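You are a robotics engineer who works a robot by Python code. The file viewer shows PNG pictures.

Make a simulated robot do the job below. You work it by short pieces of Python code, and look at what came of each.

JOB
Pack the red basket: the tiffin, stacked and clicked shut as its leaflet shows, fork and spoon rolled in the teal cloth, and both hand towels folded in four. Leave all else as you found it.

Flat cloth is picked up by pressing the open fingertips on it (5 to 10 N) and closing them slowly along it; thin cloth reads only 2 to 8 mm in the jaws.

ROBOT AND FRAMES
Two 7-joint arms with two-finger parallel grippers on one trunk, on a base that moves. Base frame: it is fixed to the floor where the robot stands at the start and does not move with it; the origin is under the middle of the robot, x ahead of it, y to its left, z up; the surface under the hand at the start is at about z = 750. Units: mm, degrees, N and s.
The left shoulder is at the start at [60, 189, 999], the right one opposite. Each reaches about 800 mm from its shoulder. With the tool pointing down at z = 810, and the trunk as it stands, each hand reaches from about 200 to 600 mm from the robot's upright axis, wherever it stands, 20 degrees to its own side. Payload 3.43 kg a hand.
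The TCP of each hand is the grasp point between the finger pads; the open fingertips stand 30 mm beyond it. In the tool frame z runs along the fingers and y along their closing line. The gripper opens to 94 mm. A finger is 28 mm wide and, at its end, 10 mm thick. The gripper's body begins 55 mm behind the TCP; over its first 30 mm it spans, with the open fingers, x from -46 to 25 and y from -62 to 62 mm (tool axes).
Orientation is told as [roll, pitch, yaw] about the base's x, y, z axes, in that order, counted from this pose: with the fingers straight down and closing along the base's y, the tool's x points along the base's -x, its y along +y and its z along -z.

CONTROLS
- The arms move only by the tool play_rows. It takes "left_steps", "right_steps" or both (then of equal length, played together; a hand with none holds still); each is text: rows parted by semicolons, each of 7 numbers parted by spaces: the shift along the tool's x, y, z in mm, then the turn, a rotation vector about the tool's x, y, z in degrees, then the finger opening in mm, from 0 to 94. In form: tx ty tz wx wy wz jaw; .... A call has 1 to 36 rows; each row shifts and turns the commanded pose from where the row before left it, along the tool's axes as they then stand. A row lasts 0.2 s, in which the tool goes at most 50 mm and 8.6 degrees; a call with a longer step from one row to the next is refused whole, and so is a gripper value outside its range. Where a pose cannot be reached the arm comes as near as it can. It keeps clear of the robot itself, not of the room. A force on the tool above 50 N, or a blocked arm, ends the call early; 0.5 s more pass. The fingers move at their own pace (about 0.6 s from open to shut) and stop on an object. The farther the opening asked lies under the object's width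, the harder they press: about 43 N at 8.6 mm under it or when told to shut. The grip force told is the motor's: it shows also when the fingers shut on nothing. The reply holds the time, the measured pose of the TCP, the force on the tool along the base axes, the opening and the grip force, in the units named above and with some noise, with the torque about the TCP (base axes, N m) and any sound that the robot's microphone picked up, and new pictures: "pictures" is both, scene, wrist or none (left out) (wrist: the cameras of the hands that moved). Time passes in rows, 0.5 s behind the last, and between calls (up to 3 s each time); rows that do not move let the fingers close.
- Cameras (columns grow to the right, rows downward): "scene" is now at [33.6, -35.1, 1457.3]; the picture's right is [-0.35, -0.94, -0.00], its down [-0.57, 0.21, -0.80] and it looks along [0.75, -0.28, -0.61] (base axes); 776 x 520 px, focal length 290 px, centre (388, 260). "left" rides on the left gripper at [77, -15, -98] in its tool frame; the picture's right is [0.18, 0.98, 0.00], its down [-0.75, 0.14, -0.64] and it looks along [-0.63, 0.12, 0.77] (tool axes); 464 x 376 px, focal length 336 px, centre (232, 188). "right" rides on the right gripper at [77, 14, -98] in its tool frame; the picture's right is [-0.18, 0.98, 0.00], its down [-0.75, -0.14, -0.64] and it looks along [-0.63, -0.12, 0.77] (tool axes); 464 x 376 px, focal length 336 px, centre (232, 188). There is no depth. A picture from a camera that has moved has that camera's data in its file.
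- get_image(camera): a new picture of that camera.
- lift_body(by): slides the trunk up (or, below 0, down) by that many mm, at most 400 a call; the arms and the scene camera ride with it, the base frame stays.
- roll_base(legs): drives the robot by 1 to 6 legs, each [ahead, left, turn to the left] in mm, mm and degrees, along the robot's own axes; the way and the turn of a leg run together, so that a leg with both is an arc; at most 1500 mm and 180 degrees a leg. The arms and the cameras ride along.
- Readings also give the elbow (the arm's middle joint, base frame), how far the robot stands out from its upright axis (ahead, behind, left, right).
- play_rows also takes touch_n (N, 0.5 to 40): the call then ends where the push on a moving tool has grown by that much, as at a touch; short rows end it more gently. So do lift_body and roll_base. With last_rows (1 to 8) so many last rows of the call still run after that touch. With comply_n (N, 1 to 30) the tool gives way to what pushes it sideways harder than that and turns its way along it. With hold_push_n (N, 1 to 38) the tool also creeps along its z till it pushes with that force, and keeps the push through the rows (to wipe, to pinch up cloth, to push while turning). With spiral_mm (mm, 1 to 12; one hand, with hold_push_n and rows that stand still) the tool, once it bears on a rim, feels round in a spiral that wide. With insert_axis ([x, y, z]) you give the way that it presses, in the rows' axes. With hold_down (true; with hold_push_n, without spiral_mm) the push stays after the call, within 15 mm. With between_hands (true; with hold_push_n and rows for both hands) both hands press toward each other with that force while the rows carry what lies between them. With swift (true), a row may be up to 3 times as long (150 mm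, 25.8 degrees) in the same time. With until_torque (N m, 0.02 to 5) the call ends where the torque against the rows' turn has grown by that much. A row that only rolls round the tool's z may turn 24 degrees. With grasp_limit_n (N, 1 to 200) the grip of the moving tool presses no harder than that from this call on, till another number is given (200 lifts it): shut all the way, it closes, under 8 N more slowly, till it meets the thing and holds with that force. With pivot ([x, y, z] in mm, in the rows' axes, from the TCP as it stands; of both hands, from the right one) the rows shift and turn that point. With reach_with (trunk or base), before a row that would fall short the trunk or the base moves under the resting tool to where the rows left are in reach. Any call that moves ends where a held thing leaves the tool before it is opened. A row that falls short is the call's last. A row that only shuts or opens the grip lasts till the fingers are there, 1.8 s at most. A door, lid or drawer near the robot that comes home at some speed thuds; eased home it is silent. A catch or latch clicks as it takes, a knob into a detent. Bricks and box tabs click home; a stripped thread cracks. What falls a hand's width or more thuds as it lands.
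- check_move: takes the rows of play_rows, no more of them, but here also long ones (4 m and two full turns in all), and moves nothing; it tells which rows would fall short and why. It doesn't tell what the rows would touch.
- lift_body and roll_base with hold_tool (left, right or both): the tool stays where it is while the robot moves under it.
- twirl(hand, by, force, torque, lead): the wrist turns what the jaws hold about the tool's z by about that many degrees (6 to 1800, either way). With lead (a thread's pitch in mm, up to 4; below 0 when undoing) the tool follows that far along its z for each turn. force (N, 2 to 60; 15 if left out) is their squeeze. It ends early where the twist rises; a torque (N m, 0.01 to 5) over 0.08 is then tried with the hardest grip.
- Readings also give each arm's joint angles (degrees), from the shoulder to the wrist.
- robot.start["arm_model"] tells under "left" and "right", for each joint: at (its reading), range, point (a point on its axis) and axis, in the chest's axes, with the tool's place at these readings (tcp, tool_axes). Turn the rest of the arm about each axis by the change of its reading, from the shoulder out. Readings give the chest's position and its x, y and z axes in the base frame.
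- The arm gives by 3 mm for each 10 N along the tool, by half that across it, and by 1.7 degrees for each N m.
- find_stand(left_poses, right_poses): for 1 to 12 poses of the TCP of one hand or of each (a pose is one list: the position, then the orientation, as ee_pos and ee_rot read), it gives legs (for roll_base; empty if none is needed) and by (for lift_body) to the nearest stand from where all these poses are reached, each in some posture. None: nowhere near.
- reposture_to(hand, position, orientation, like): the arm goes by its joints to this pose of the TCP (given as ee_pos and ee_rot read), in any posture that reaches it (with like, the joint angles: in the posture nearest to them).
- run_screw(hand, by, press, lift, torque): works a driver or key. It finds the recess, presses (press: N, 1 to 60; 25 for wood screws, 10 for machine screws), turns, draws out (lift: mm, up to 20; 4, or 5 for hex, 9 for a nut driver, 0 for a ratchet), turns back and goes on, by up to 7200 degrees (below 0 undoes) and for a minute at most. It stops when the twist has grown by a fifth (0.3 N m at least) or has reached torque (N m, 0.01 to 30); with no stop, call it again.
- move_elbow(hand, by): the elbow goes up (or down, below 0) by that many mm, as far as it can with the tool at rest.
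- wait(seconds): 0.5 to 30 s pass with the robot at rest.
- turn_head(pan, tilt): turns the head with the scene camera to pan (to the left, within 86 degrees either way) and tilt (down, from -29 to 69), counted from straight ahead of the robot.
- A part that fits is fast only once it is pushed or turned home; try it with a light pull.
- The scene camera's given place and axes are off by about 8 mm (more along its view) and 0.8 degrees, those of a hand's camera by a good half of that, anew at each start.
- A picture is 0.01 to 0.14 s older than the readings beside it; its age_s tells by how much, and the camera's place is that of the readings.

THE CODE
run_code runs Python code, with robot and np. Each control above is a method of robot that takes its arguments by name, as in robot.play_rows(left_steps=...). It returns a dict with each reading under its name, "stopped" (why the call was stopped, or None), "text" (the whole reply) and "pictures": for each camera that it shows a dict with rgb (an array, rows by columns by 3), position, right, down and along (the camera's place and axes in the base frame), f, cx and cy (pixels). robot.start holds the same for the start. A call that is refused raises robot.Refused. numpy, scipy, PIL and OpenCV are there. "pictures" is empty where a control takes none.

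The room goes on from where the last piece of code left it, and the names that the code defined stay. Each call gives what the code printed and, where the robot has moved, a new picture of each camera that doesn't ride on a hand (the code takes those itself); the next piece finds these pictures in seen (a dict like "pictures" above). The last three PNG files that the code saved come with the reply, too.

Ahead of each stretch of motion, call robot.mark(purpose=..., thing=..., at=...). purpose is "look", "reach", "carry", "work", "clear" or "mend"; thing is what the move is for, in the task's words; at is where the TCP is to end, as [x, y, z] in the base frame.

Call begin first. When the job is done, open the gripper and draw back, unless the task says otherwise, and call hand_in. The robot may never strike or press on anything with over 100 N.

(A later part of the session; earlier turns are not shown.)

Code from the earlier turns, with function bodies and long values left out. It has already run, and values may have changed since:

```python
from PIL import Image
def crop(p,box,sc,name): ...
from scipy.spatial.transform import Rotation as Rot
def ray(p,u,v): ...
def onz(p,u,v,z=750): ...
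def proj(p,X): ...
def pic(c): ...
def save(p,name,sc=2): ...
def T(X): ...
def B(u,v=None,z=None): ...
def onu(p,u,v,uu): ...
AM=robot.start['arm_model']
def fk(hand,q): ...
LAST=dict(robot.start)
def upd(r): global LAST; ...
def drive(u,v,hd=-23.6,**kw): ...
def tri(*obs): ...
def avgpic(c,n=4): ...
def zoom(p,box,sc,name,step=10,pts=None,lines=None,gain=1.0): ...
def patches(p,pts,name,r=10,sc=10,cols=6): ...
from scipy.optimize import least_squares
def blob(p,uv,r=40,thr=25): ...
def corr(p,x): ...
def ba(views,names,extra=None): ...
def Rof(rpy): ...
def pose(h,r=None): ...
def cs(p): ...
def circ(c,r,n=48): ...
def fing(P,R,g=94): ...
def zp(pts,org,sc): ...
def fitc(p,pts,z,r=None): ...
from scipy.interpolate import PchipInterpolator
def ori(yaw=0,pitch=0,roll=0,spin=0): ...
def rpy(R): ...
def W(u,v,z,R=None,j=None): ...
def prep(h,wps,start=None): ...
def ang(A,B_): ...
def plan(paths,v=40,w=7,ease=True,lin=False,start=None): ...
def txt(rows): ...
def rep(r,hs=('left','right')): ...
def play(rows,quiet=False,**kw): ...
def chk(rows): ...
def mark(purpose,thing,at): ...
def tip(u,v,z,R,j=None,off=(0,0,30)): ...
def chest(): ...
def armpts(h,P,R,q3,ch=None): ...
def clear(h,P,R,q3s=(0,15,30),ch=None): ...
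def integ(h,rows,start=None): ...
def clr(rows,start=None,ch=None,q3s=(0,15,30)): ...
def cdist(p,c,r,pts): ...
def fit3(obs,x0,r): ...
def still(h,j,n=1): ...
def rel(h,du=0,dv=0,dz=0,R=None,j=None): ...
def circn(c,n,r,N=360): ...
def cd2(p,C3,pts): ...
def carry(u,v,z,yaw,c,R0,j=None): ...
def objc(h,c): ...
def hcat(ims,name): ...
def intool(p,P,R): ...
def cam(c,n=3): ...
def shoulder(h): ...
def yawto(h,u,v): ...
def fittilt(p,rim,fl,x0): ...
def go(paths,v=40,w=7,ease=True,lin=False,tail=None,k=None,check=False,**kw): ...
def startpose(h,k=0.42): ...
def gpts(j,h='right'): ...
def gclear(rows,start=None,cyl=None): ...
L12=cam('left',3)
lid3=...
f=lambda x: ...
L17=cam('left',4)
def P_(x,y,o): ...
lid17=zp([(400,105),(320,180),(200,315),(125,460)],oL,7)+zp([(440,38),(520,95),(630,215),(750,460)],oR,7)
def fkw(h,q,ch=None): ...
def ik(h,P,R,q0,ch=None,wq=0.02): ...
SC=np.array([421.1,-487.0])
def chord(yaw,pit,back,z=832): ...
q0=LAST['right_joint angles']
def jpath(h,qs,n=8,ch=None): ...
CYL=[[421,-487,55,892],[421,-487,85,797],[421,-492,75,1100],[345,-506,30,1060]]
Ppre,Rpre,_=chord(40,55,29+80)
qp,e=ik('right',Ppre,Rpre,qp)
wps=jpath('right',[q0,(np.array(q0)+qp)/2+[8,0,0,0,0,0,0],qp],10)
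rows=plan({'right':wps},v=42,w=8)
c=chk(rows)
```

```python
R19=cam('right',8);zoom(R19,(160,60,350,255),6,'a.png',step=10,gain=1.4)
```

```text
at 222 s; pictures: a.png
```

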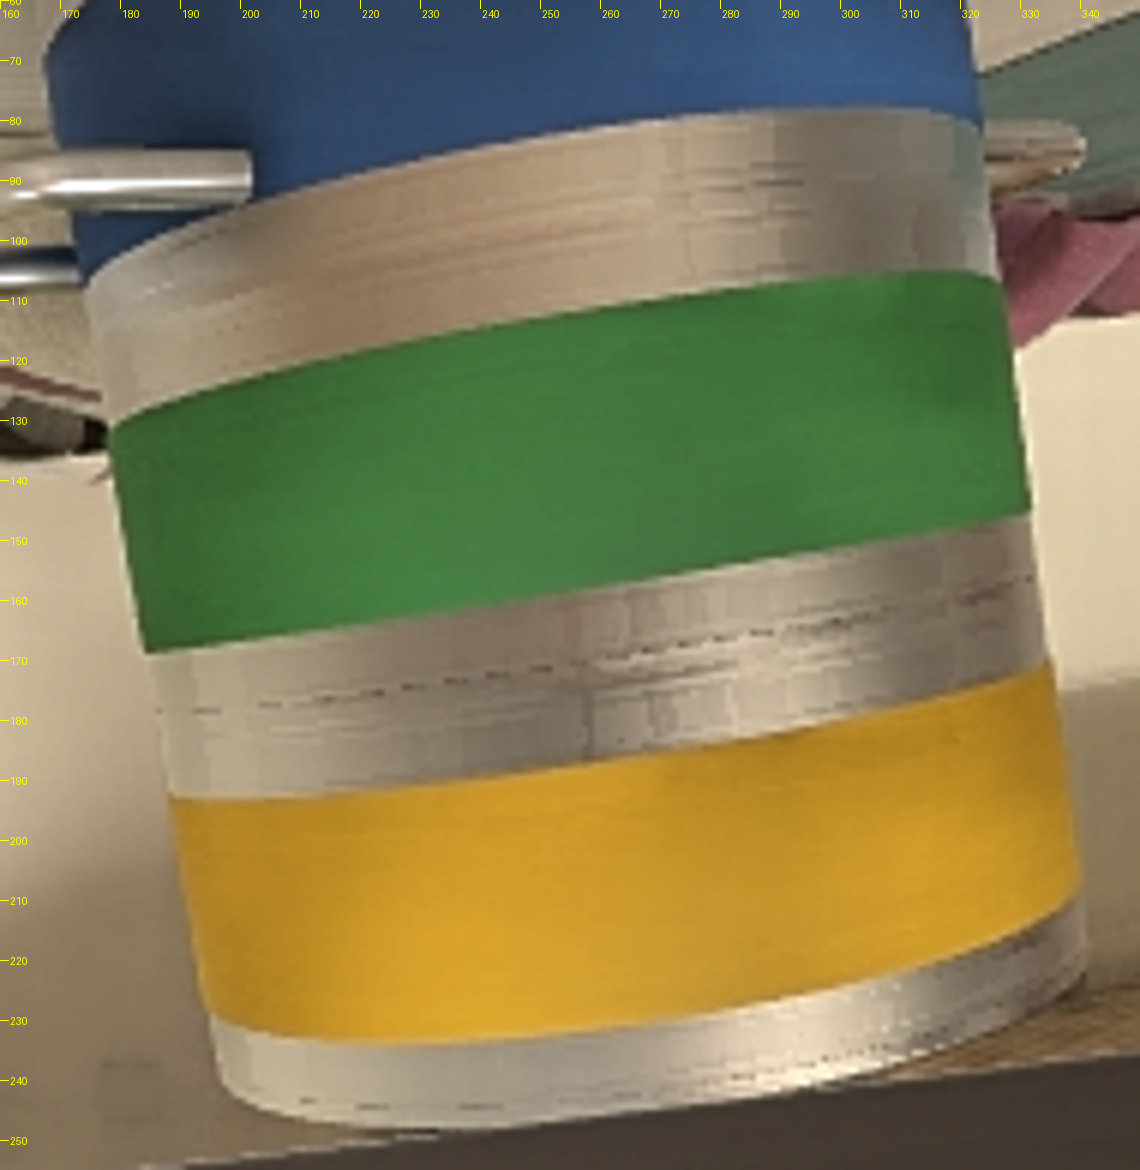

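```python
o=(160,60)
gb=zp([(112,422),(250,378),(450,333),(650,298),(850,273),(990,277)],o,6);gt=zp([(148,653),(350,627),(600,585),(850,546),(1025,515)],o,6);yt=zp([(215,1015),(300,1038),(500,1041),(750,1003),(950,950),(1075,895)],o,6)
def sil(p,c,pts):
    out=[]
    for q in pts:
        o_,d=ray(p,*q);o_=T(o_)[:2];d=T(d)[:2];d/=np.linalg.norm(d);w_=c-o_;out.append(abs(w_[0]*d[1]-w_[1]*d[0])-55)
    return np.array(out)
sp=zp([(108,430),(146,650),(168,795),(208,1010),(1001,283),(1032,512),(1052,662),(1083,880)],o,6)
f=lambda x:np.r_[sil(R19,x[:2],sp)*1.4,cdist(R19,[x[0],x[1],x[2]],55,gb),cdist(R19,[x[0],x[1],x[2]+27.3],55,gt)]
s_=least_squares(f,[421,-487,811],diff_step=1e-4);print(s_.x,s_.fun)
SC=s_.x[:2].copy();zc=s_.x[2]+21
r=go({'right':[chord(40,55,42,zc)]},v=18,check=True)
r=go({'right':[chord(40,55,24,zc)]},v=2,ease=False,touch_n=3);rep(r,['left'])
R20=cam('right',3);zoom(R20,(0,0,464,376),2,'a.png',step=20,gain=1.3)
```

```text
[ 422.  -487.9  808.4] [ 0.3 -0.   0.2 -0.6 -0.6 -0.2  0.   0.6 -0.4  0.7  0.4 -0.  -0.6 -0.1  0.   0.2 -0.5 -0.2  0.9]
right clear min 278 at row 4 of 5, end 278; wrist dist max 386
right uvz [ 365.3 -536.2  835.5] rot [  0.  -55.1  40. ] F [0.2 0.2 0.3] Tq [-0.04, 0.05, 0.0] gap 94.1 grip 0.1 q [59.0, 79.8, 16.7, 105.1, -83.3, -54.6, -26.7] elb [ 271.2 -701.2 1218.2]
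  >> right joints allow a turn about the tool's z of: [200.0, -150.0]
  >> stops so far: 1, the hardest at 79 N
right uvz [ 375.5 -527.7  834.6] rot [  0.1 -55.   39.9] F [-0.6 -0.4 -1.1] Tq [-0.07, 0.06, 0.01] gap 94.1 grip 0.0 q [56.0, 79.5, 17.4, 105.3, -80.3, -55.7, -27.2] elb [ 284.9 -691.7 1217. ]
  >> right joints allow a turn about the tool's z of: [200.0, -150.0]
  >> stops so far: 1, the hardest at 79 N
  >> stopped in row 10 (right hand): the force on the tool changed by as much as was asked; the commanded pose now lies on the row's line, as far along as the tool got
STOPPED stopped in row 10 (right hand): the force on the tool changed by as much as was asked; the commanded pose now lies on the row's line, as far along as the tool got
left uvz [ 423.2 -494.1  930.1] rot [-0.3 -0.5  0.8] F [ 0.5 -0.6  2.1] Tq [-0.08, -0.02, 0.03] gap 32.3 grip 0.1 q [-54.5, 69.3, 8.8, 55.4, -0.3, 45.9, 55.5] elb [ 292.  -311.2 1296.9]
  >> right joints allow a turn about the tool's z of: [200.0, -150.0]
  >> stops so far: 1, the hardest at 79 N
  >> stopped in row 10 (right hand): the force on the tool changed by as much as was asked; the commanded pose now lies on the row's line, as far along as the tool got
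STOPPED stopped in row 10 (right hand): the force on the tool changed by as much as was asked; the commanded pose now lies on the row's line, as far along as the tool got
at 225 s; pictures: scene, a.png
```

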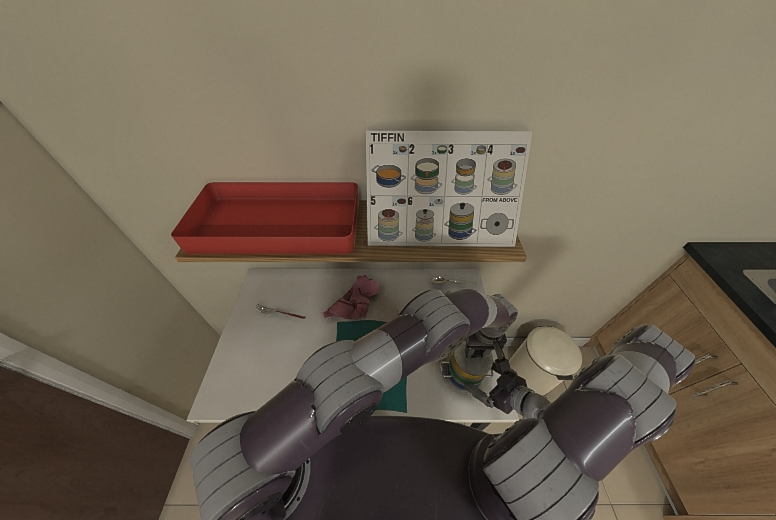

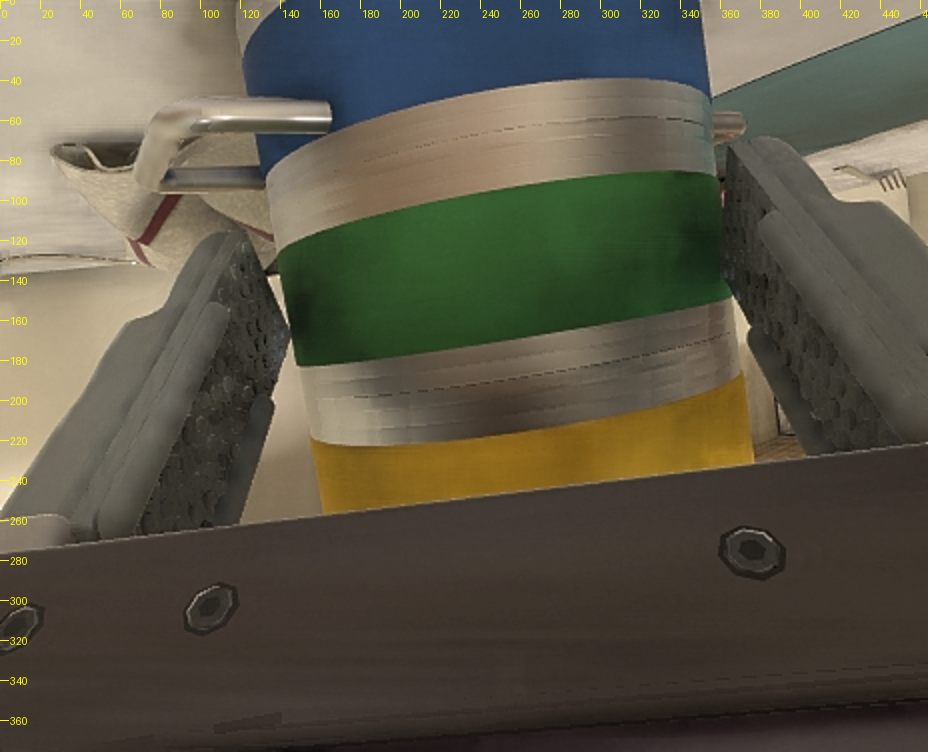

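```python
r=play(still('right',0,2),grasp_limit_n=35);rep(r,['left'])
```

```text
right uvz [ 372.8 -532.9  834.8] rot [ -0.1 -54.2  39.4] F [-4.6 -5.   0.1] Tq [-0.08, 0.08, -0.16] gap 29.4 grip 0.3 q [56.9, 79.0, 17.5, 105.7, -80.0, -54.9, -27.5] elb [ 281.5 -694.4 1219.9]
  >> left_mean force: [5.74, 3.89, 5.48]
  >> right_mean force: [-8.39, -4.03, 0.17]
  >> right joints allow a turn about the tool's z of: [200.0, -150.0]
  >> stops so far: 1, the hardest at 79 N
  >> stopped in row 1 (right hand): the held thing left the tool; the commanded pose is now the measured one
STOPPED stopped in row 1 (right hand): the held thing left the tool; the commanded pose is now the measured one
left uvz [ 424.7 -489.7  932.5] rot [ 1.1 -1.2  0.8] F [2.5 3.9 2.5] Tq [0.16, -0.06, -0.01] gap 32.7 grip 2.1 q [-54.7, 69.1, 8.7, 55.5, -2.2, 46.9, 57.0] elb [ 290.9 -311.5 1299. ]
  >> left_mean force: [5.74, 3.89, 5.48]
  >> right_mean force: [-8.39, -4.03, 0.17]
  >> right joints allow a turn about the tool's z of: [200.0, -150.0]
  >> stops so far: 1, the hardest at 79 N
  >> stopped in row 1 (right hand): the held thing left the tool; the commanded pose is now the measured one
STOPPED stopped in row 1 (right hand): the held thing left the tool; the commanded pose is now the measured one
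at 228 s; pictures: scene
```

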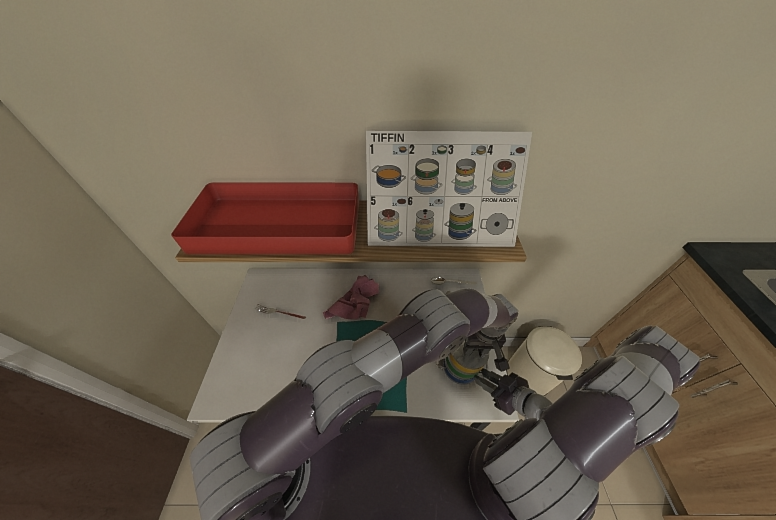

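```python
R21=cam('right',3);L21=cam('left',3);hcat([zoom(R21,(0,0,464,376),1.6,None,step=50,gain=1.3),zoom(L21,(0,0,464,376),1.6,None,step=50,gain=1.3)],'a.png')
zoom(cam('scene',6),(420,320,530,410),9,'b.png',gain=1.6)
```

```text
at 228 s; pictures: a.png, b.png
```

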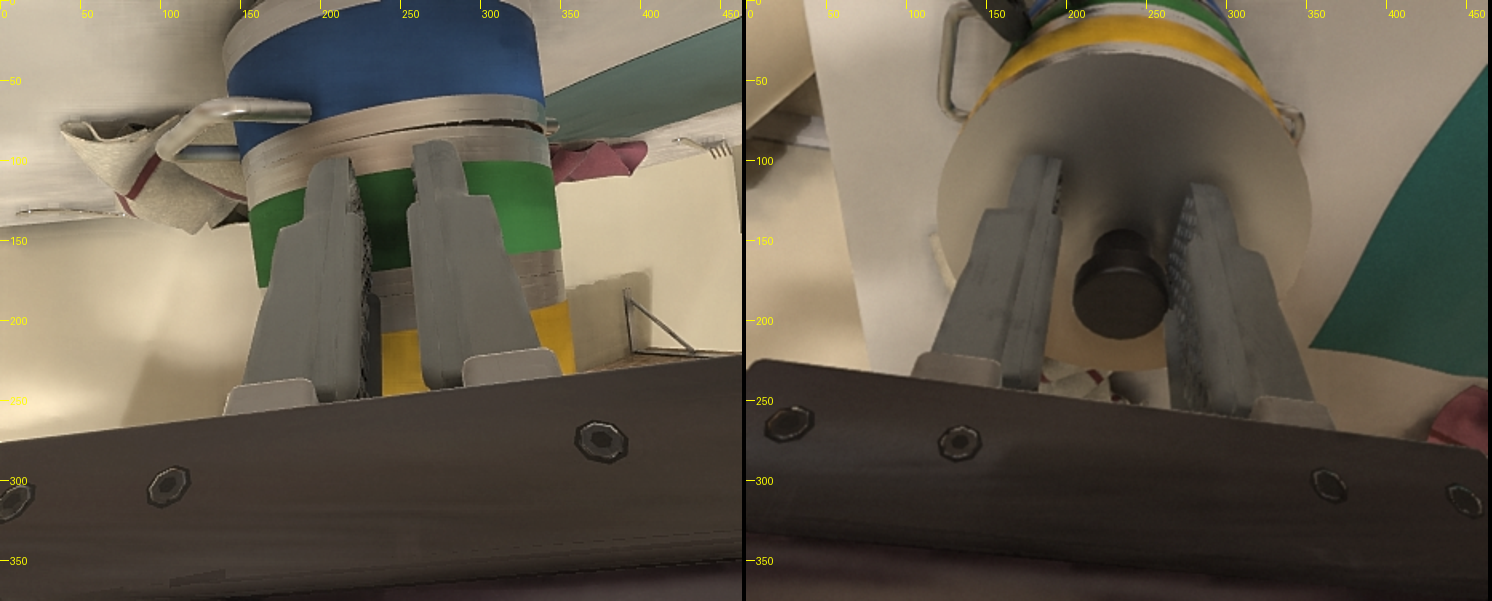

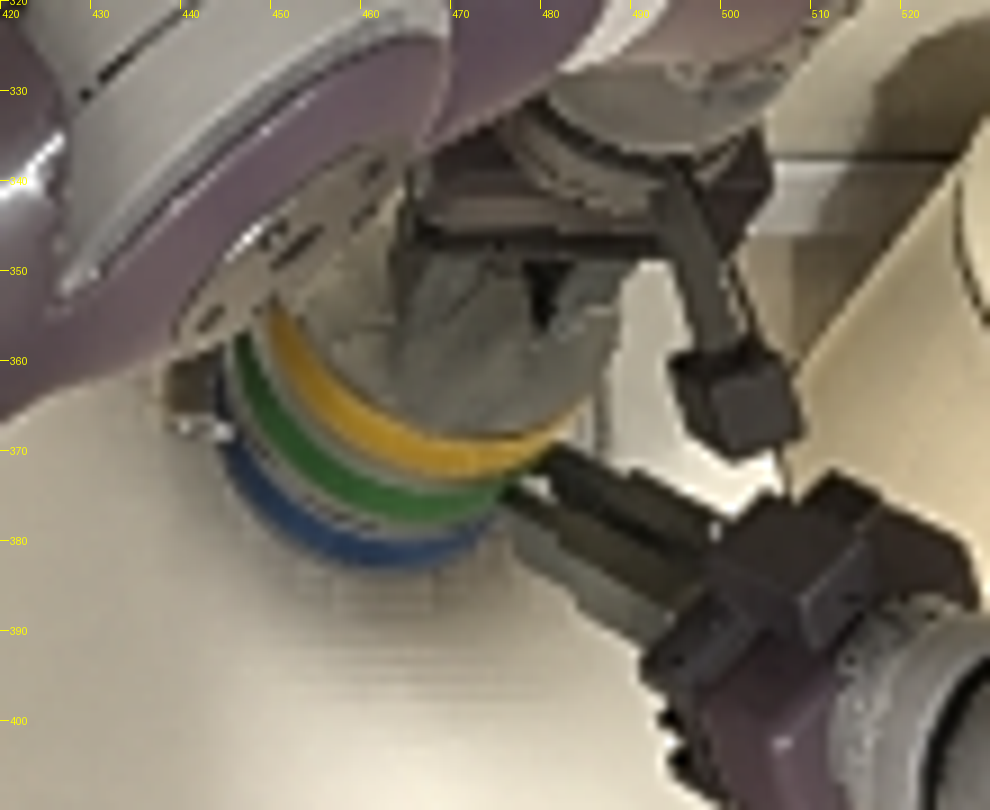

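```python
a40=np.array([np.cos(np.radians(40)),np.sin(np.radians(40))])
r=go({'right':[rel('right',-10*a40[0],-10*a40[1],0,ori(40,55),60)],'left':[rel('left',0,0,4,ori(),44)]},v=5,ease=False,tail=[None,None])
R22=cam('right',3);L22=cam('left',3);zoom(R22,(120,0,400,250),4,'a.png',step=20,gain=1.3);zoom(L22,(90,0,380,250),4,'b.png',step=20,gain=1.4)
```

```text
right uvz [ 364.2 -537.1  835.8] rot [  0.4 -55.1  40. ] F [0.2 0.2 0.1] Tq [-0.02, 0.04, 0.0] gap 60.1 grip 0.1 q [59.5, 79.5, 17.0, 105.1, -84.3, -54.2, -26.4] elb [ 269.6 -701.7 1219.2]
left uvz [ 424.4 -490.8  936.5] rot [-0.5  0.4  0. ] F [ 0.1  1.1 -0.4] Tq [0.03, 0.01, 0.01] gap 44.2 grip 0.2 q [-53.9, 68.2, 8.9, 56.1, 0.8, 46.4, 53.4] elb [ 293.8 -308.1 1303. ]
  >> left_mean force: [0.32, 1.05, -0.45]
  >> right_mean force: [0.28, 0.23, 0.26]
  >> left joints allow a turn about the tool's z of: [220.0, -120.0]
  >> right joints allow a turn about the tool's z of: [200.0, -150.0]
  >> stops so far: 1, the hardest at 79 N
at 230 s; pictures: scene, a.png, b.png
```

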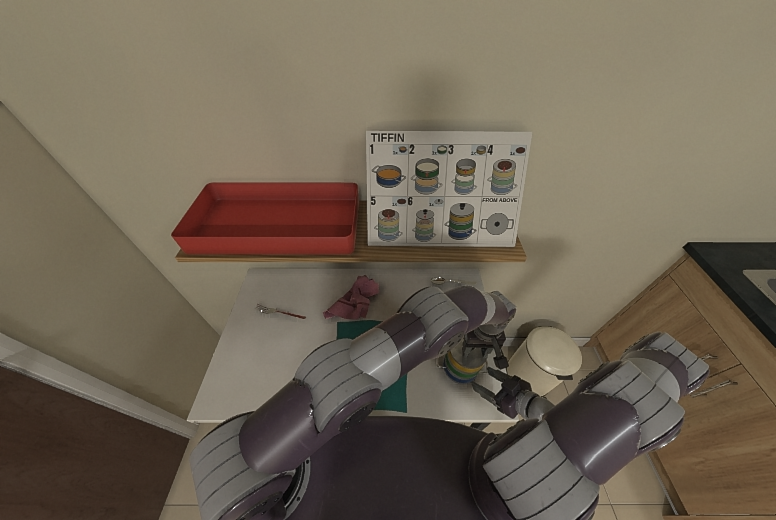

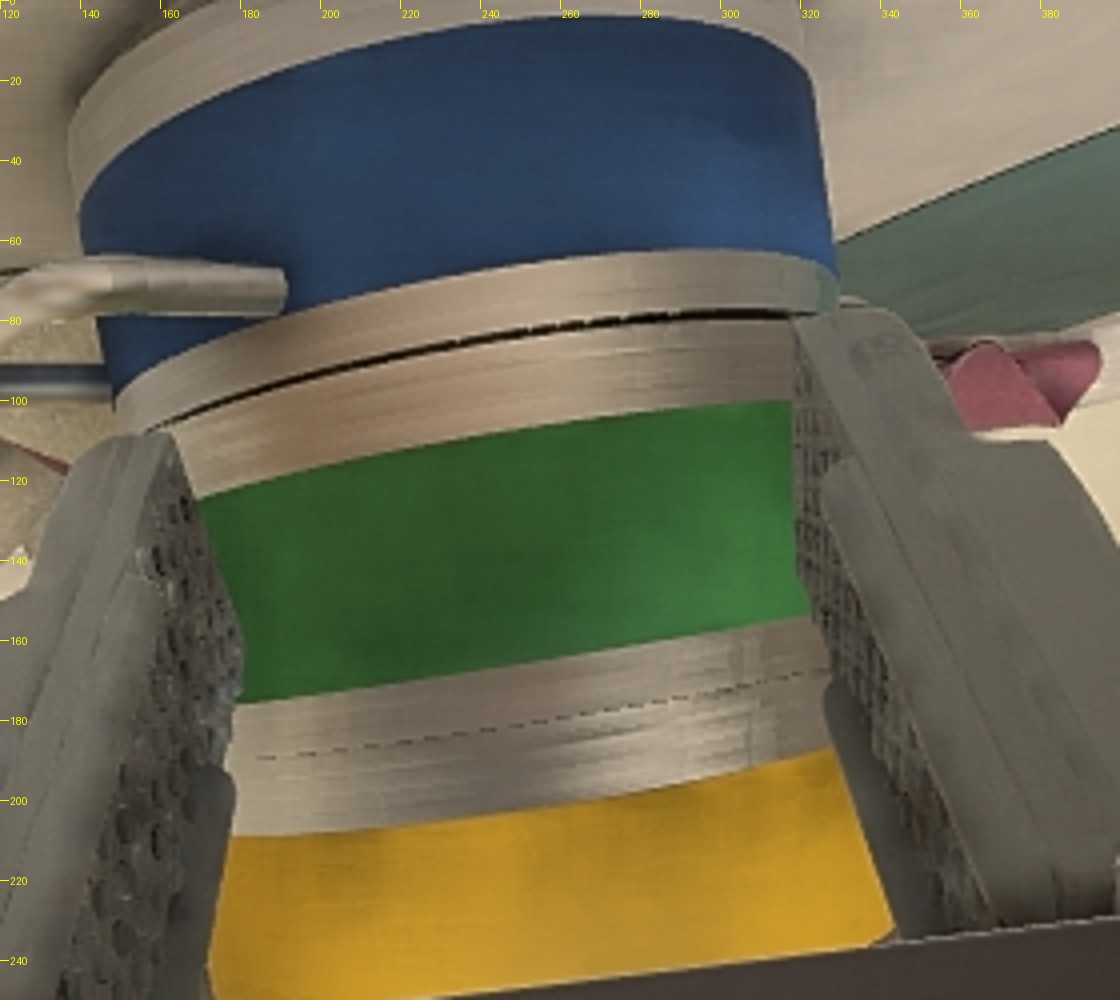

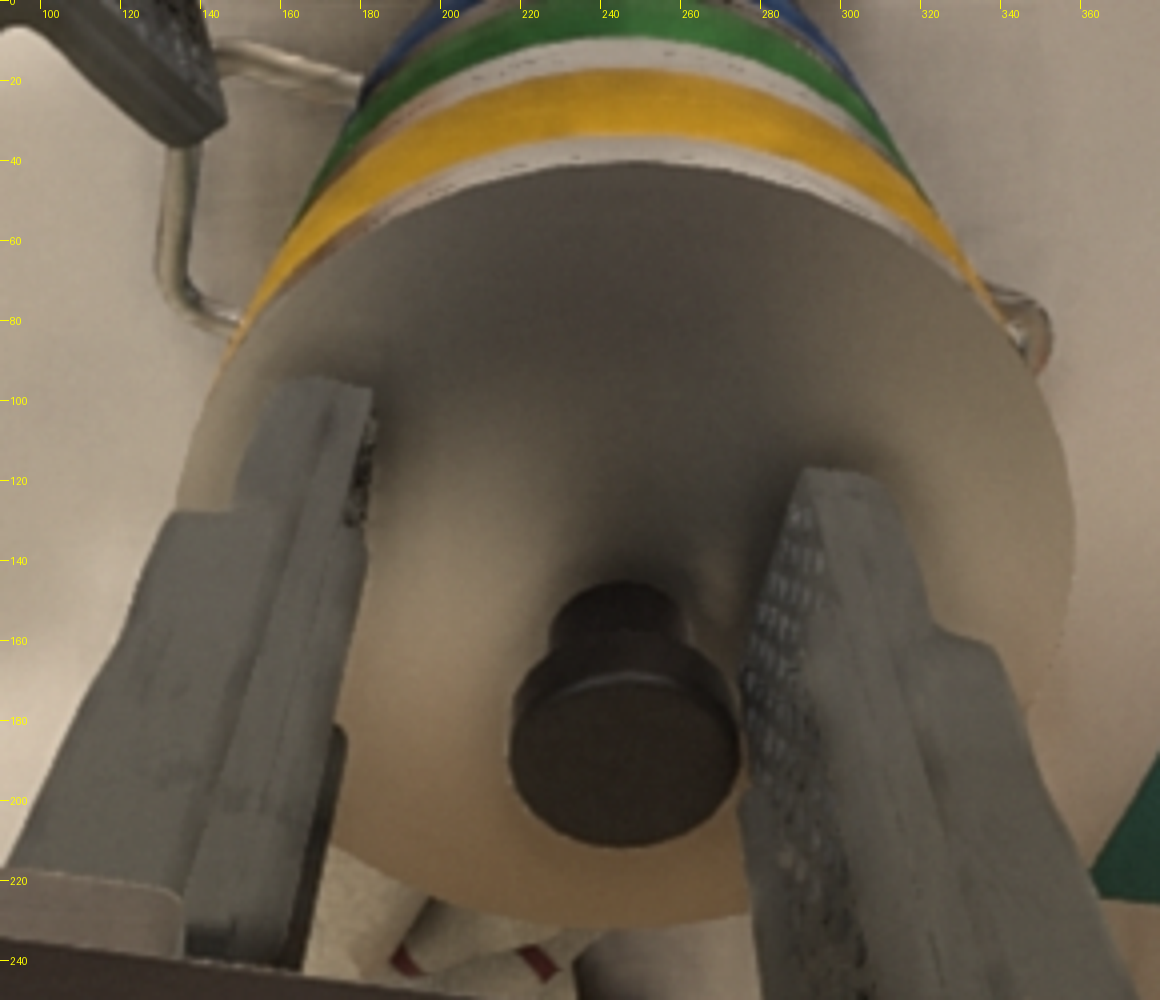

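```python
l22=zp([(178,500),(215,385),(320,258),(470,183),(630,161),(800,188),(950,268),(1045,400),(1075,540),(1035,700),(340,850),(480,908),(620,927),(740,916)],(90,0),4)
LC2,e=fit3([(L22,l22)],[435,-486,896],55);print(LC2,e, fit3([(L17,lid17)],[420,-492,896],55))
print('ref',fit3([(corr(L12,np.zeros(6)),lid3)],[505,94,762],55))
r=go({'left':[W(LC2[0]+0.8,LC2[1],934,ori(),34)]},v=5,ease=False,quiet=True)
ims=[zoom(R22,(150,55,340,125),4,None,step=20,gain=1.3)]
for Fp,sh in((6,0),(14,0.6),(22,1.0),(32,1.2)):
    P,R=pose('left');d=R.T@B(-0.3*sh,sh,0)/2
    r=play({'left':[[d[0],d[1],0,0,0,0,34]]*2+[[0]*6+[34]]*3},hold_push_n=Fp)
    ims.append(zoom(cam('right',3),(150,55,340,125),4,None,step=20,gain=1.3))
    if 'heard' in r['text']: break
def vcat(ims,name):
    out=Image.new('RGB',(max(i.width for i in ims),sum(i.height+4 for i in ims)));y=0
    for i in ims: out.paste(i,(0,y));y+=i.height+4
    out.save(name)
vcat(ims,'a.png')
```

```text
[ 440.3 -481.5  896.3] 0.53 (array([ 420.9, -492. ,  894.6]), 0.35)
ref (array([504.6,  93.8, 761.5]), 0.7)
left uvz [ 441.  -482.3  931.4] rot [0. 0. 0.] F [-0.6  1.5  6.5] Tq [-0.05, 0.07, 0.0] gap 33.7 grip 0.0 q [-52.1, 70.3, 8.0, 53.9, 0.1, 47.6, 52.1] elb [ 303.1 -304.  1294. ]
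  >> left_mean force: [-0.13, 0.86, 4.45]
  >> right_mean force: [0.47, 0.11, 0.25]
  >> left joints allow a turn about the tool's z of: [220.0, -120.0]
  >> stops so far: 1, the hardest at 79 N
left uvz [ 441.1 -482.4  931. ] rot [ 0.  -0.2  0.1] F [-1.   1.6 14.7] Tq [0.13, 0.15, 0.01] gap 33.7 grip 0.1 q [-52.2, 70.5, 8.0, 53.7, -0.1, 47.6, 52.3] elb [ 303.1 -304.  1292.9]
  >> left_mean force: [-0.04, 1.51, 13.56]
  >> right_mean force: [0.45, 0.12, 0.25]
  >> left joints allow a turn about the tool's z of: [220.0, -120.0]
  >> stops so far: 1, the hardest at 79 N
left uvz [ 440.9 -482.2  929.9] rot [-0.2 -0.2  0.1] F [-2.7  1.8 22.5] Tq [0.05, 0.14, 0.01] gap 33.7 grip 0.0 q [-52.1, 70.7, 8.1, 53.6, 0.0, 47.3, 52.1] elb [ 304.  -303.8 1292. ]
  >> left_mean force: [-1.68, 2.38, 21.6]
  >> right_mean force: [0.48, 0.13, 0.31]
  >> left joints allow a turn about the tool's z of: [220.0, -120.0]
  >> stops so far: 1, the hardest at 79 N
left uvz [ 440.8 -482.2  929.9] rot [-0.3 -0.4  0.1] F [-1.5  2.  32.1] Tq [0.15, 0.13, 0.0] gap 33.7 grip 0.0 q [-52.1, 70.7, 8.1, 53.6, -0.1, 47.2, 52.2] elb [ 303.  -304.1 1292.1]
  >> left_mean force: [-0.65, 2.28, 32.17]
  >> right_mean force: [0.45, 0.15, 0.3]
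  >> left joints allow a turn about the tool's z of: [220.0, -120.0]
  >> stops so far: 1, the hardest at 79 N
at 236 s; pictures: scene, a.png
```

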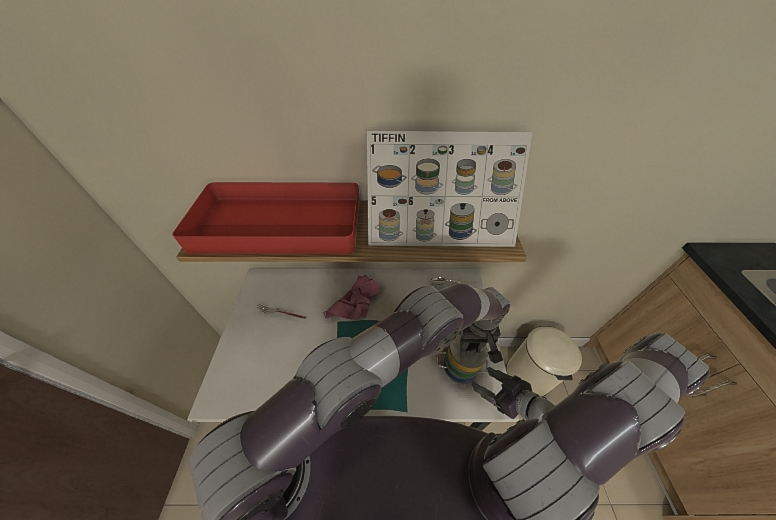

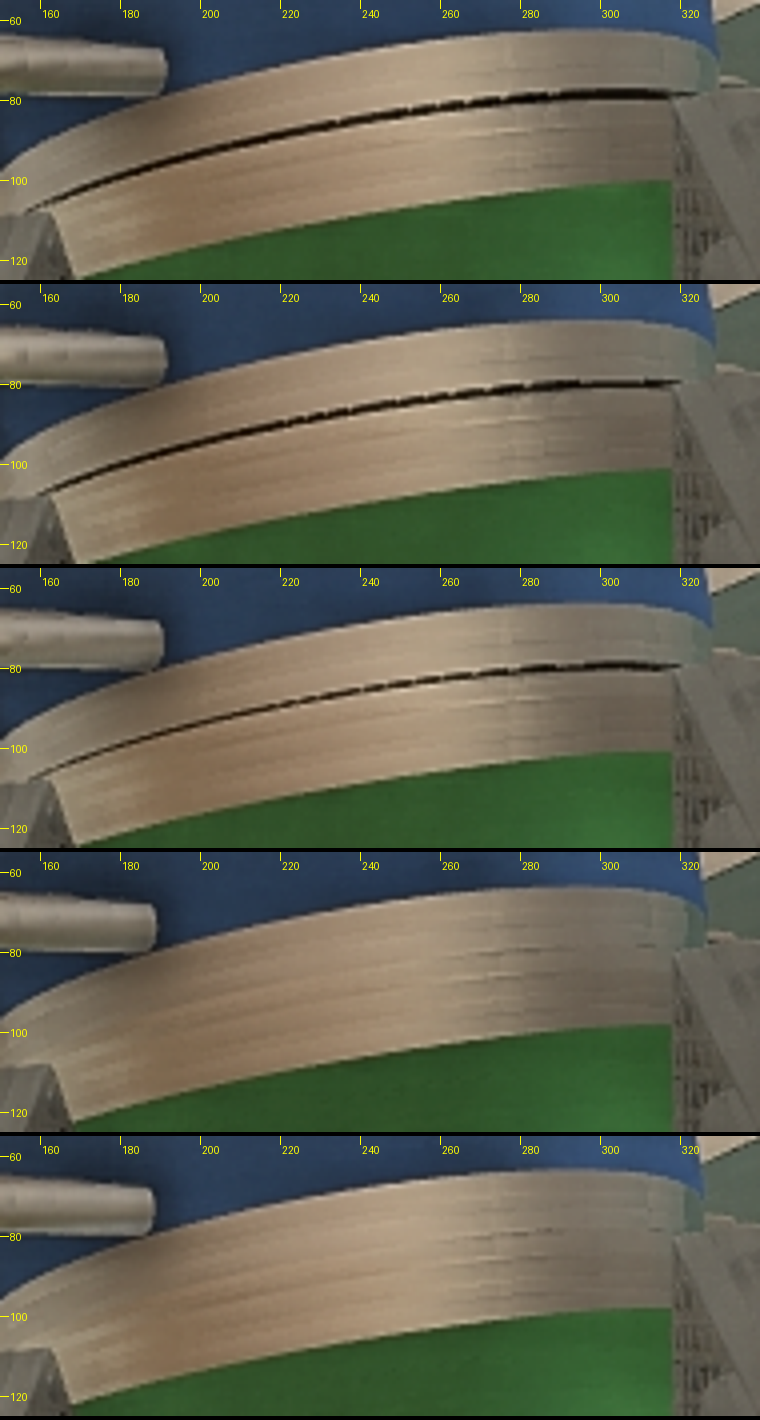

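```python
r=go({'left':[rel('left',0.9,-3.4,17)]},v=6,ease=False,tail=[None,None])
ims=[zoom(cam('right',3),(150,55,340,125),4,None,step=20,gain=1.3)]
L23=cam('left',3);zoom(L23,(90,0,380,250),3,'b.png',step=20,gain=1.4,lines=[proj(L23,circ((440.3,-481.5,894.6),55))])
vcat(ims,'a.png')
```

```text
left uvz [ 441.3 -482.1  931.2] rot [ 0.  -0.1  0.1] F [ 0.   0.  -0.1] Tq [-0.01, 0.01, 0.0] gap 34.0 grip 0.0 q [-52.2, 70.0, 8.3, 54.2, -0.1, 47.4, 52.3] elb [ 303.  -304.1 1294.9]
  >> left_mean force: [0.12, 0.04, -0.04]
  >> right_mean force: [0.29, 0.24, 0.47]
  >> left joints allow a turn about the tool's z of: [220.0, -120.0]
  >> stops so far: 1, the hardest at 79 N
at 237 s; pictures: scene, b.png, a.png
```

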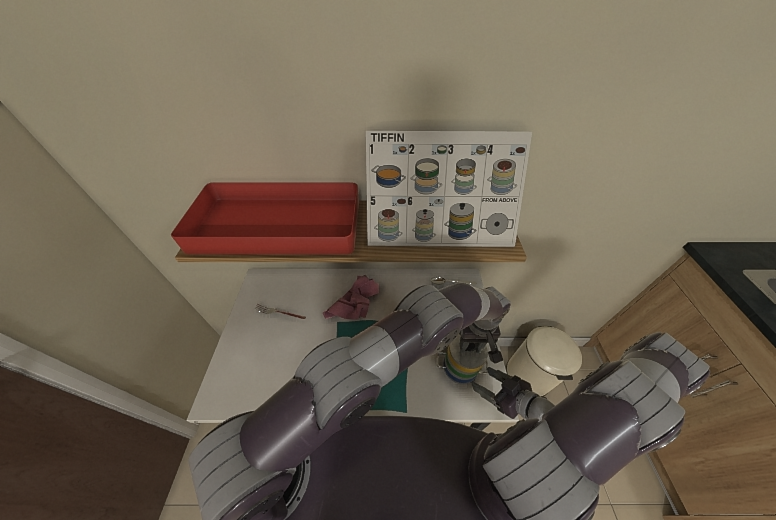

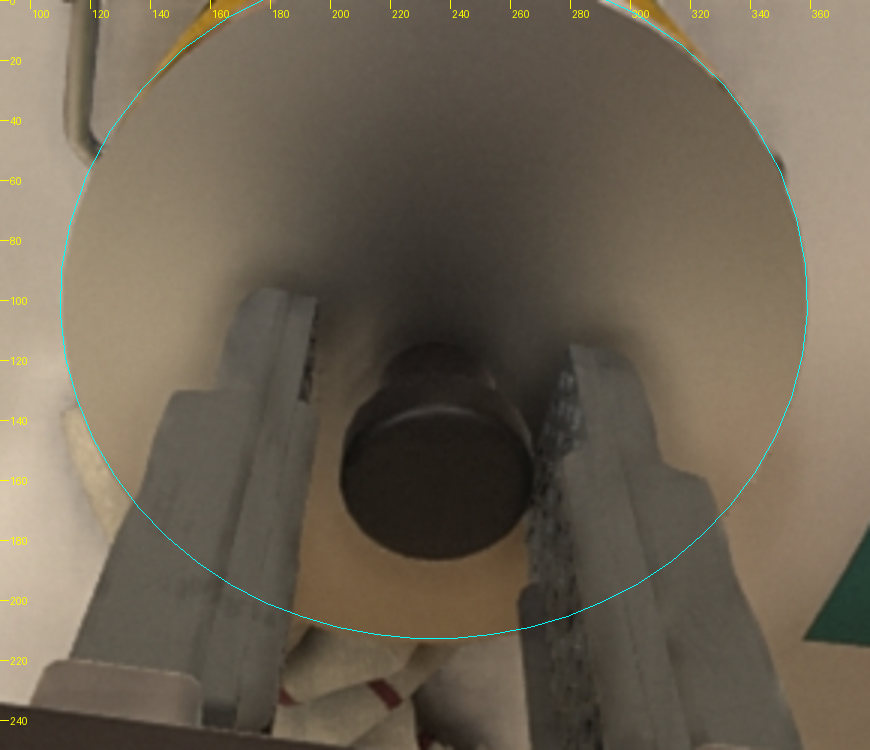

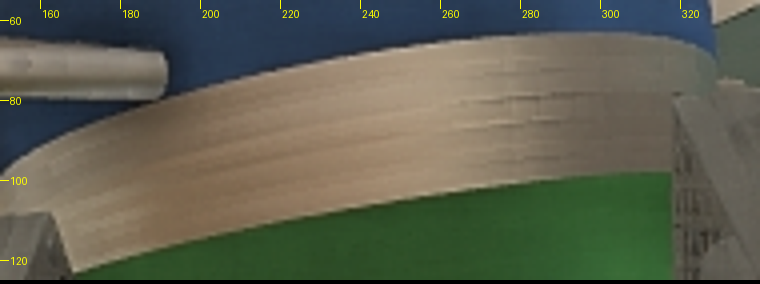

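```python
R23=cam('right',4);o=(120,0)
sp=zp([(80,215),(112,390),(815,90),(838,270),(208,960)],o,4);bt=zp([(125,392),(200,352),(340,303),(520,263),(680,250),(800,258)],o,4)
f=lambda x:np.r_[sil(R22,x[:2],sp[:4])*1.4,cdist(R22,x,55,bt)]
s_=least_squares(f,[441,-477,793],diff_step=1e-4);print(s_.x,s_.fun);SC=s_.x[:2].copy()
r=play(still('left',0,1),quiet=True)
P,R=pose('left');d=R.T@B(-0.8,2.8,0)/4
r=play({'left':[[d[0],d[1],0,0,0,0,0]]*4+[[0]*7]*2},hold_push_n=30)
p1=chord(40,55,44,zc+3);p2=chord(40,55,32,zc+3)
r=go({'right':[(p1[0],p1[1],84),(p2[0],p2[1],84)]},v=[6,3],ease=False,tail=[None,None],grasp_limit_n=200);rep(r,['left'])
```

```text
[ 440.8 -476.6  792.3] [ 0.6  0.3 -0.3 -0.3  0.5  1.5  0.4 -0.9 -0.7 -0.6]
left uvz [ 441.3 -481.8  931.2] rot [-0.4 -0.4  0.1] F [-1.3  2.6 30.6] Tq [0.07, 0.09, 0.0] gap 24.4 grip 42.6 q [-52.1, 70.4, 8.3, 53.6, -0.1, 47.1, 52.1] elb [ 304.2 -303.7 1293. ]
  >> left_mean force: [0.08, 3.03, 30.45]
  >> right_mean force: [0.27, 0.08, 0.3]
  >> left joints allow a turn about the tool's z of: [220.0, -120.0]
  >> stops so far: 1, the hardest at 79 N
right uvz [ 390.1 -521.2  839.3] rot [  0.  -55.2  39.5] F [-5.8 -7.5  0.9] Tq [-0.1, 0.02, -0.25] gap 84.8 grip 3.7 q [52.0, 78.7, 17.7, 105.0, -77.0, -57.3, -25.7] elb [ 302.5 -679.9 1221. ]
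  >> left_mean force: [2.36, 3.76, 30.19]
  >> right_mean force: [-8.41, -4.68, 1.11]
  >> right joints allow a turn about the tool's z of: [200.0, -150.0]
  >> stops so far: 1, the hardest at 79 N
left uvz [ 441.3 -481.8  931.1] rot [-0.4 -0.5  0.1] F [ 0.5  3.9 30.2] Tq [0.07, 0.06, 0.01] gap 24.4 grip 43.1 q [-52.0, 70.3, 8.4, 53.8, -0.1, 46.9, 52.1] elb [ 304.2 -303.7 1293. ]
  >> left_mean force: [2.36, 3.76, 30.19]
  >> right_mean force: [-8.41, -4.68, 1.11]
  >> right joints allow a turn about the tool's z of: [200.0, -150.0]
  >> stops so far: 1, the hardest at 79 N
at 241 s; pictures: scene
```

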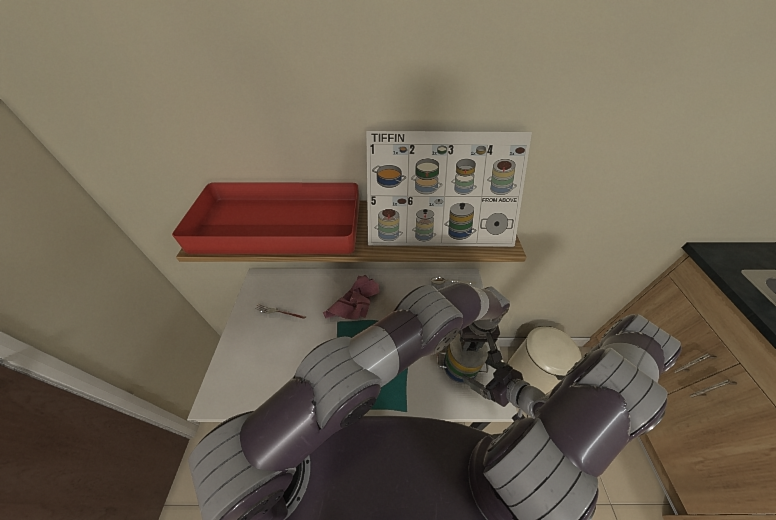

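```python
l40=np.array([-a40[1],a40[0]])
d1=5*a40+1.0*l40;d2=7*a40+1.2*l40
r=go({'right':[rel('right',d1[0],d1[1],-1),rel('right',d2[0],d2[1],-8)]},v=2,ease=False,lin=True,tail=[None,None]);rep(r,['left'])
```

```text
right uvz [ 392.  -519.4  835. ] rot [ -0.5 -55.6  39.6] F [-14.1 -16.5   9.4] Tq [0.02, -0.18, -0.31] gap 87.5 grip 14.8 q [51.3, 79.6, 18.0, 104.0, -76.0, -58.1, -26.1] elb [ 305.4 -676.3 1215. ]
  >> left_mean force: [5.78, 2.87, 28.89]
  >> right_mean force: [-19.58, -9.44, 9.53]
  >> right joints allow a turn about the tool's z of: [200.0, -150.0]
  >> stops so far: 1, the hardest at 79 N
left uvz [ 441.4 -481.6  931.1] rot [-0.3 -0.7  0.1] F [ 4.2  4.9 28.8] Tq [0.08, 0.02, 0.0] gap 24.4 grip 43.1 q [-51.9, 70.2, 8.4, 53.9, -0.2, 46.8, 52.1] elb [ 304.2 -303.7 1293. ]
  >> left_mean force: [5.78, 2.87, 28.89]
  >> right_mean force: [-19.58, -9.44, 9.53]
  >> right joints allow a turn about the tool's z of: [200.0, -150.0]
  >> stops so far: 1, the hardest at 79 N
at 243 s; pictures: scene
```

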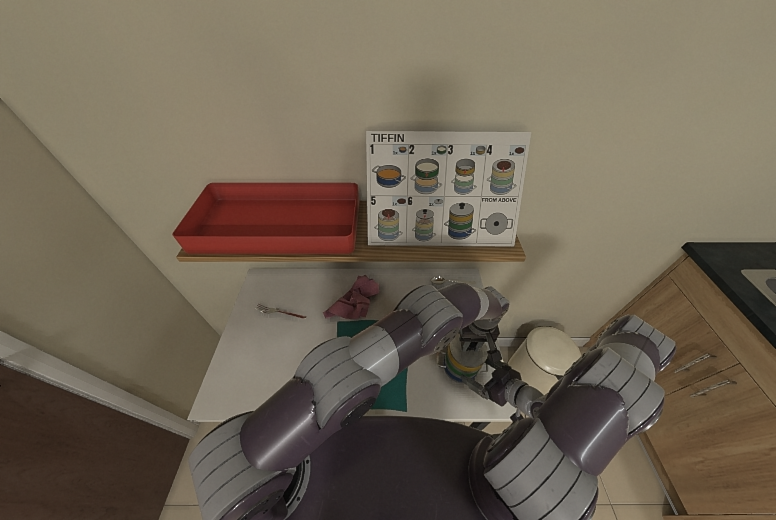

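```python
d1=4.5*a40+0.8*l40
r=go({'right':[rel('right',d1[0],d1[1],-9)]},v=2,ease=False,lin=True,tail=[None,None]);rep(r,['left'])
R24=cam('right',3);zoom(R24,(0,0,464,376),2,'a.png',step=20,gain=1.3)
```

```text
right uvz [ 393.7 -516.9  826.8] rot [ -0.7 -55.7  39.6] F [-18.1 -21.5  12.4] Tq [-0.0, -0.2, -0.4] gap 88.4 grip 18.9 q [50.6, 81.2, 18.1, 102.4, -75.2, -58.5, -26.2] elb [ 307.3 -673.4 1207. ]
  >> left_mean force: [11.86, 5.47, 28.12]
  >> right_mean force: [-25.36, -12.28, 12.41]
  >> right joints allow a turn about the tool's z of: [200.0, -150.0]
  >> stops so far: 1, the hardest at 79 N
left uvz [ 442.7 -480.3  930.7] rot [-0.1 -0.9  0.1] F [ 8.7  9.9 28.2] Tq [0.13, -0.08, 0.0] gap 24.4 grip 43.3 q [-51.8, 70.3, 8.4, 53.9, -0.6, 46.8, 52.3] elb [ 304.5 -302.4 1293. ]
  >> left_mean force: [11.86, 5.47, 28.12]
  >> right_mean force: [-25.36, -12.28, 12.41]
  >> right joints allow a turn about the tool's z of: [200.0, -150.0]
  >> stops so far: 1, the hardest at 79 N
at 244 s; pictures: scene, a.png
```

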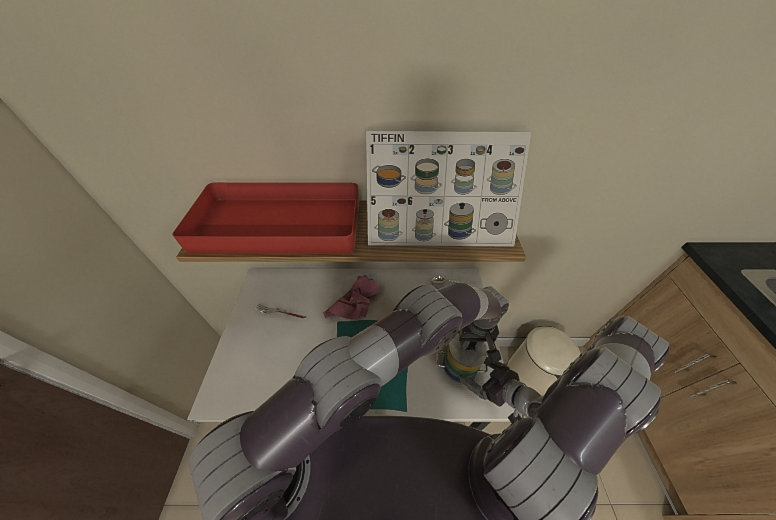

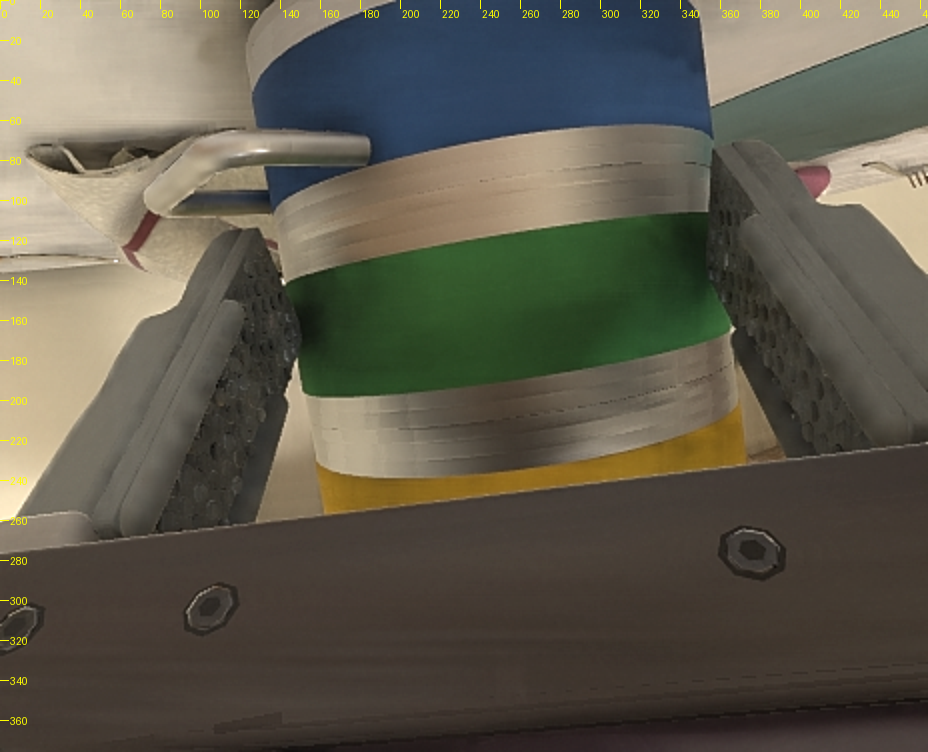

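```python
d1=-24*a40
r=go({'right':[rel('right',d1[0]*.5,d1[1]*.5,3),rel('right',d1[0],d1[1],12,j=94)]},v=6,ease=False,quiet=True)
r=go({'left':[rel('left',0.9,-3.0,13)]},v=5,ease=False,tail=[None,None])
ims=[]
for i in range(5):
    r=go({'left':[rel('left',0,0,1.6)]},v=2,ease=False,tail=[None,None],quiet=True)
    print(T(pose('left')[0]),T(r['left_mean force']),[l for l in r['text'].split('\n') if 'heard' in l])
    ims.append(zoom(cam('right',2),(130,30,360,110),3.5,None,step=20,gain=1.3))
vcat(ims,'a.png')
```

```text
left uvz [ 441.4 -482.8  931. ] rot [ 0.  -0.3  0.1] F [2.4 1.9 2.6] Tq [-0.03, -0.09, 0.03] gap 24.4 grip 43.1 q [-52.3, 70.2, 8.3, 53.8, -0.3, 47.4, 52.6] elb [ 302.1 -304.6 1294.1]
  >> left_mean force: [2.69, 1.83, 3.78]
  >> right_mean force: [0.4, 0.4, 0.33]
  >> left joints allow a turn about the tool's z of: [220.0, -120.0]
  >> stops so far: 1, the hardest at 79 N
[ 441.2 -482.8  930.9] [1.2 1.1 0.2] []
[ 441.7 -482.7  932.5] [ 0.2  0.4 -2.2] []
[ 441.8 -482.8  932.9] [ 0.1  0.2 -4. ] []
[ 441.8 -482.8  934.4] [ 0.1 -0.1 -4.3] []
[ 440.9 -482.9  936.1] [ 0.1 -0.1 -4.2] []
at 251 s; pictures: scene, a.png
```

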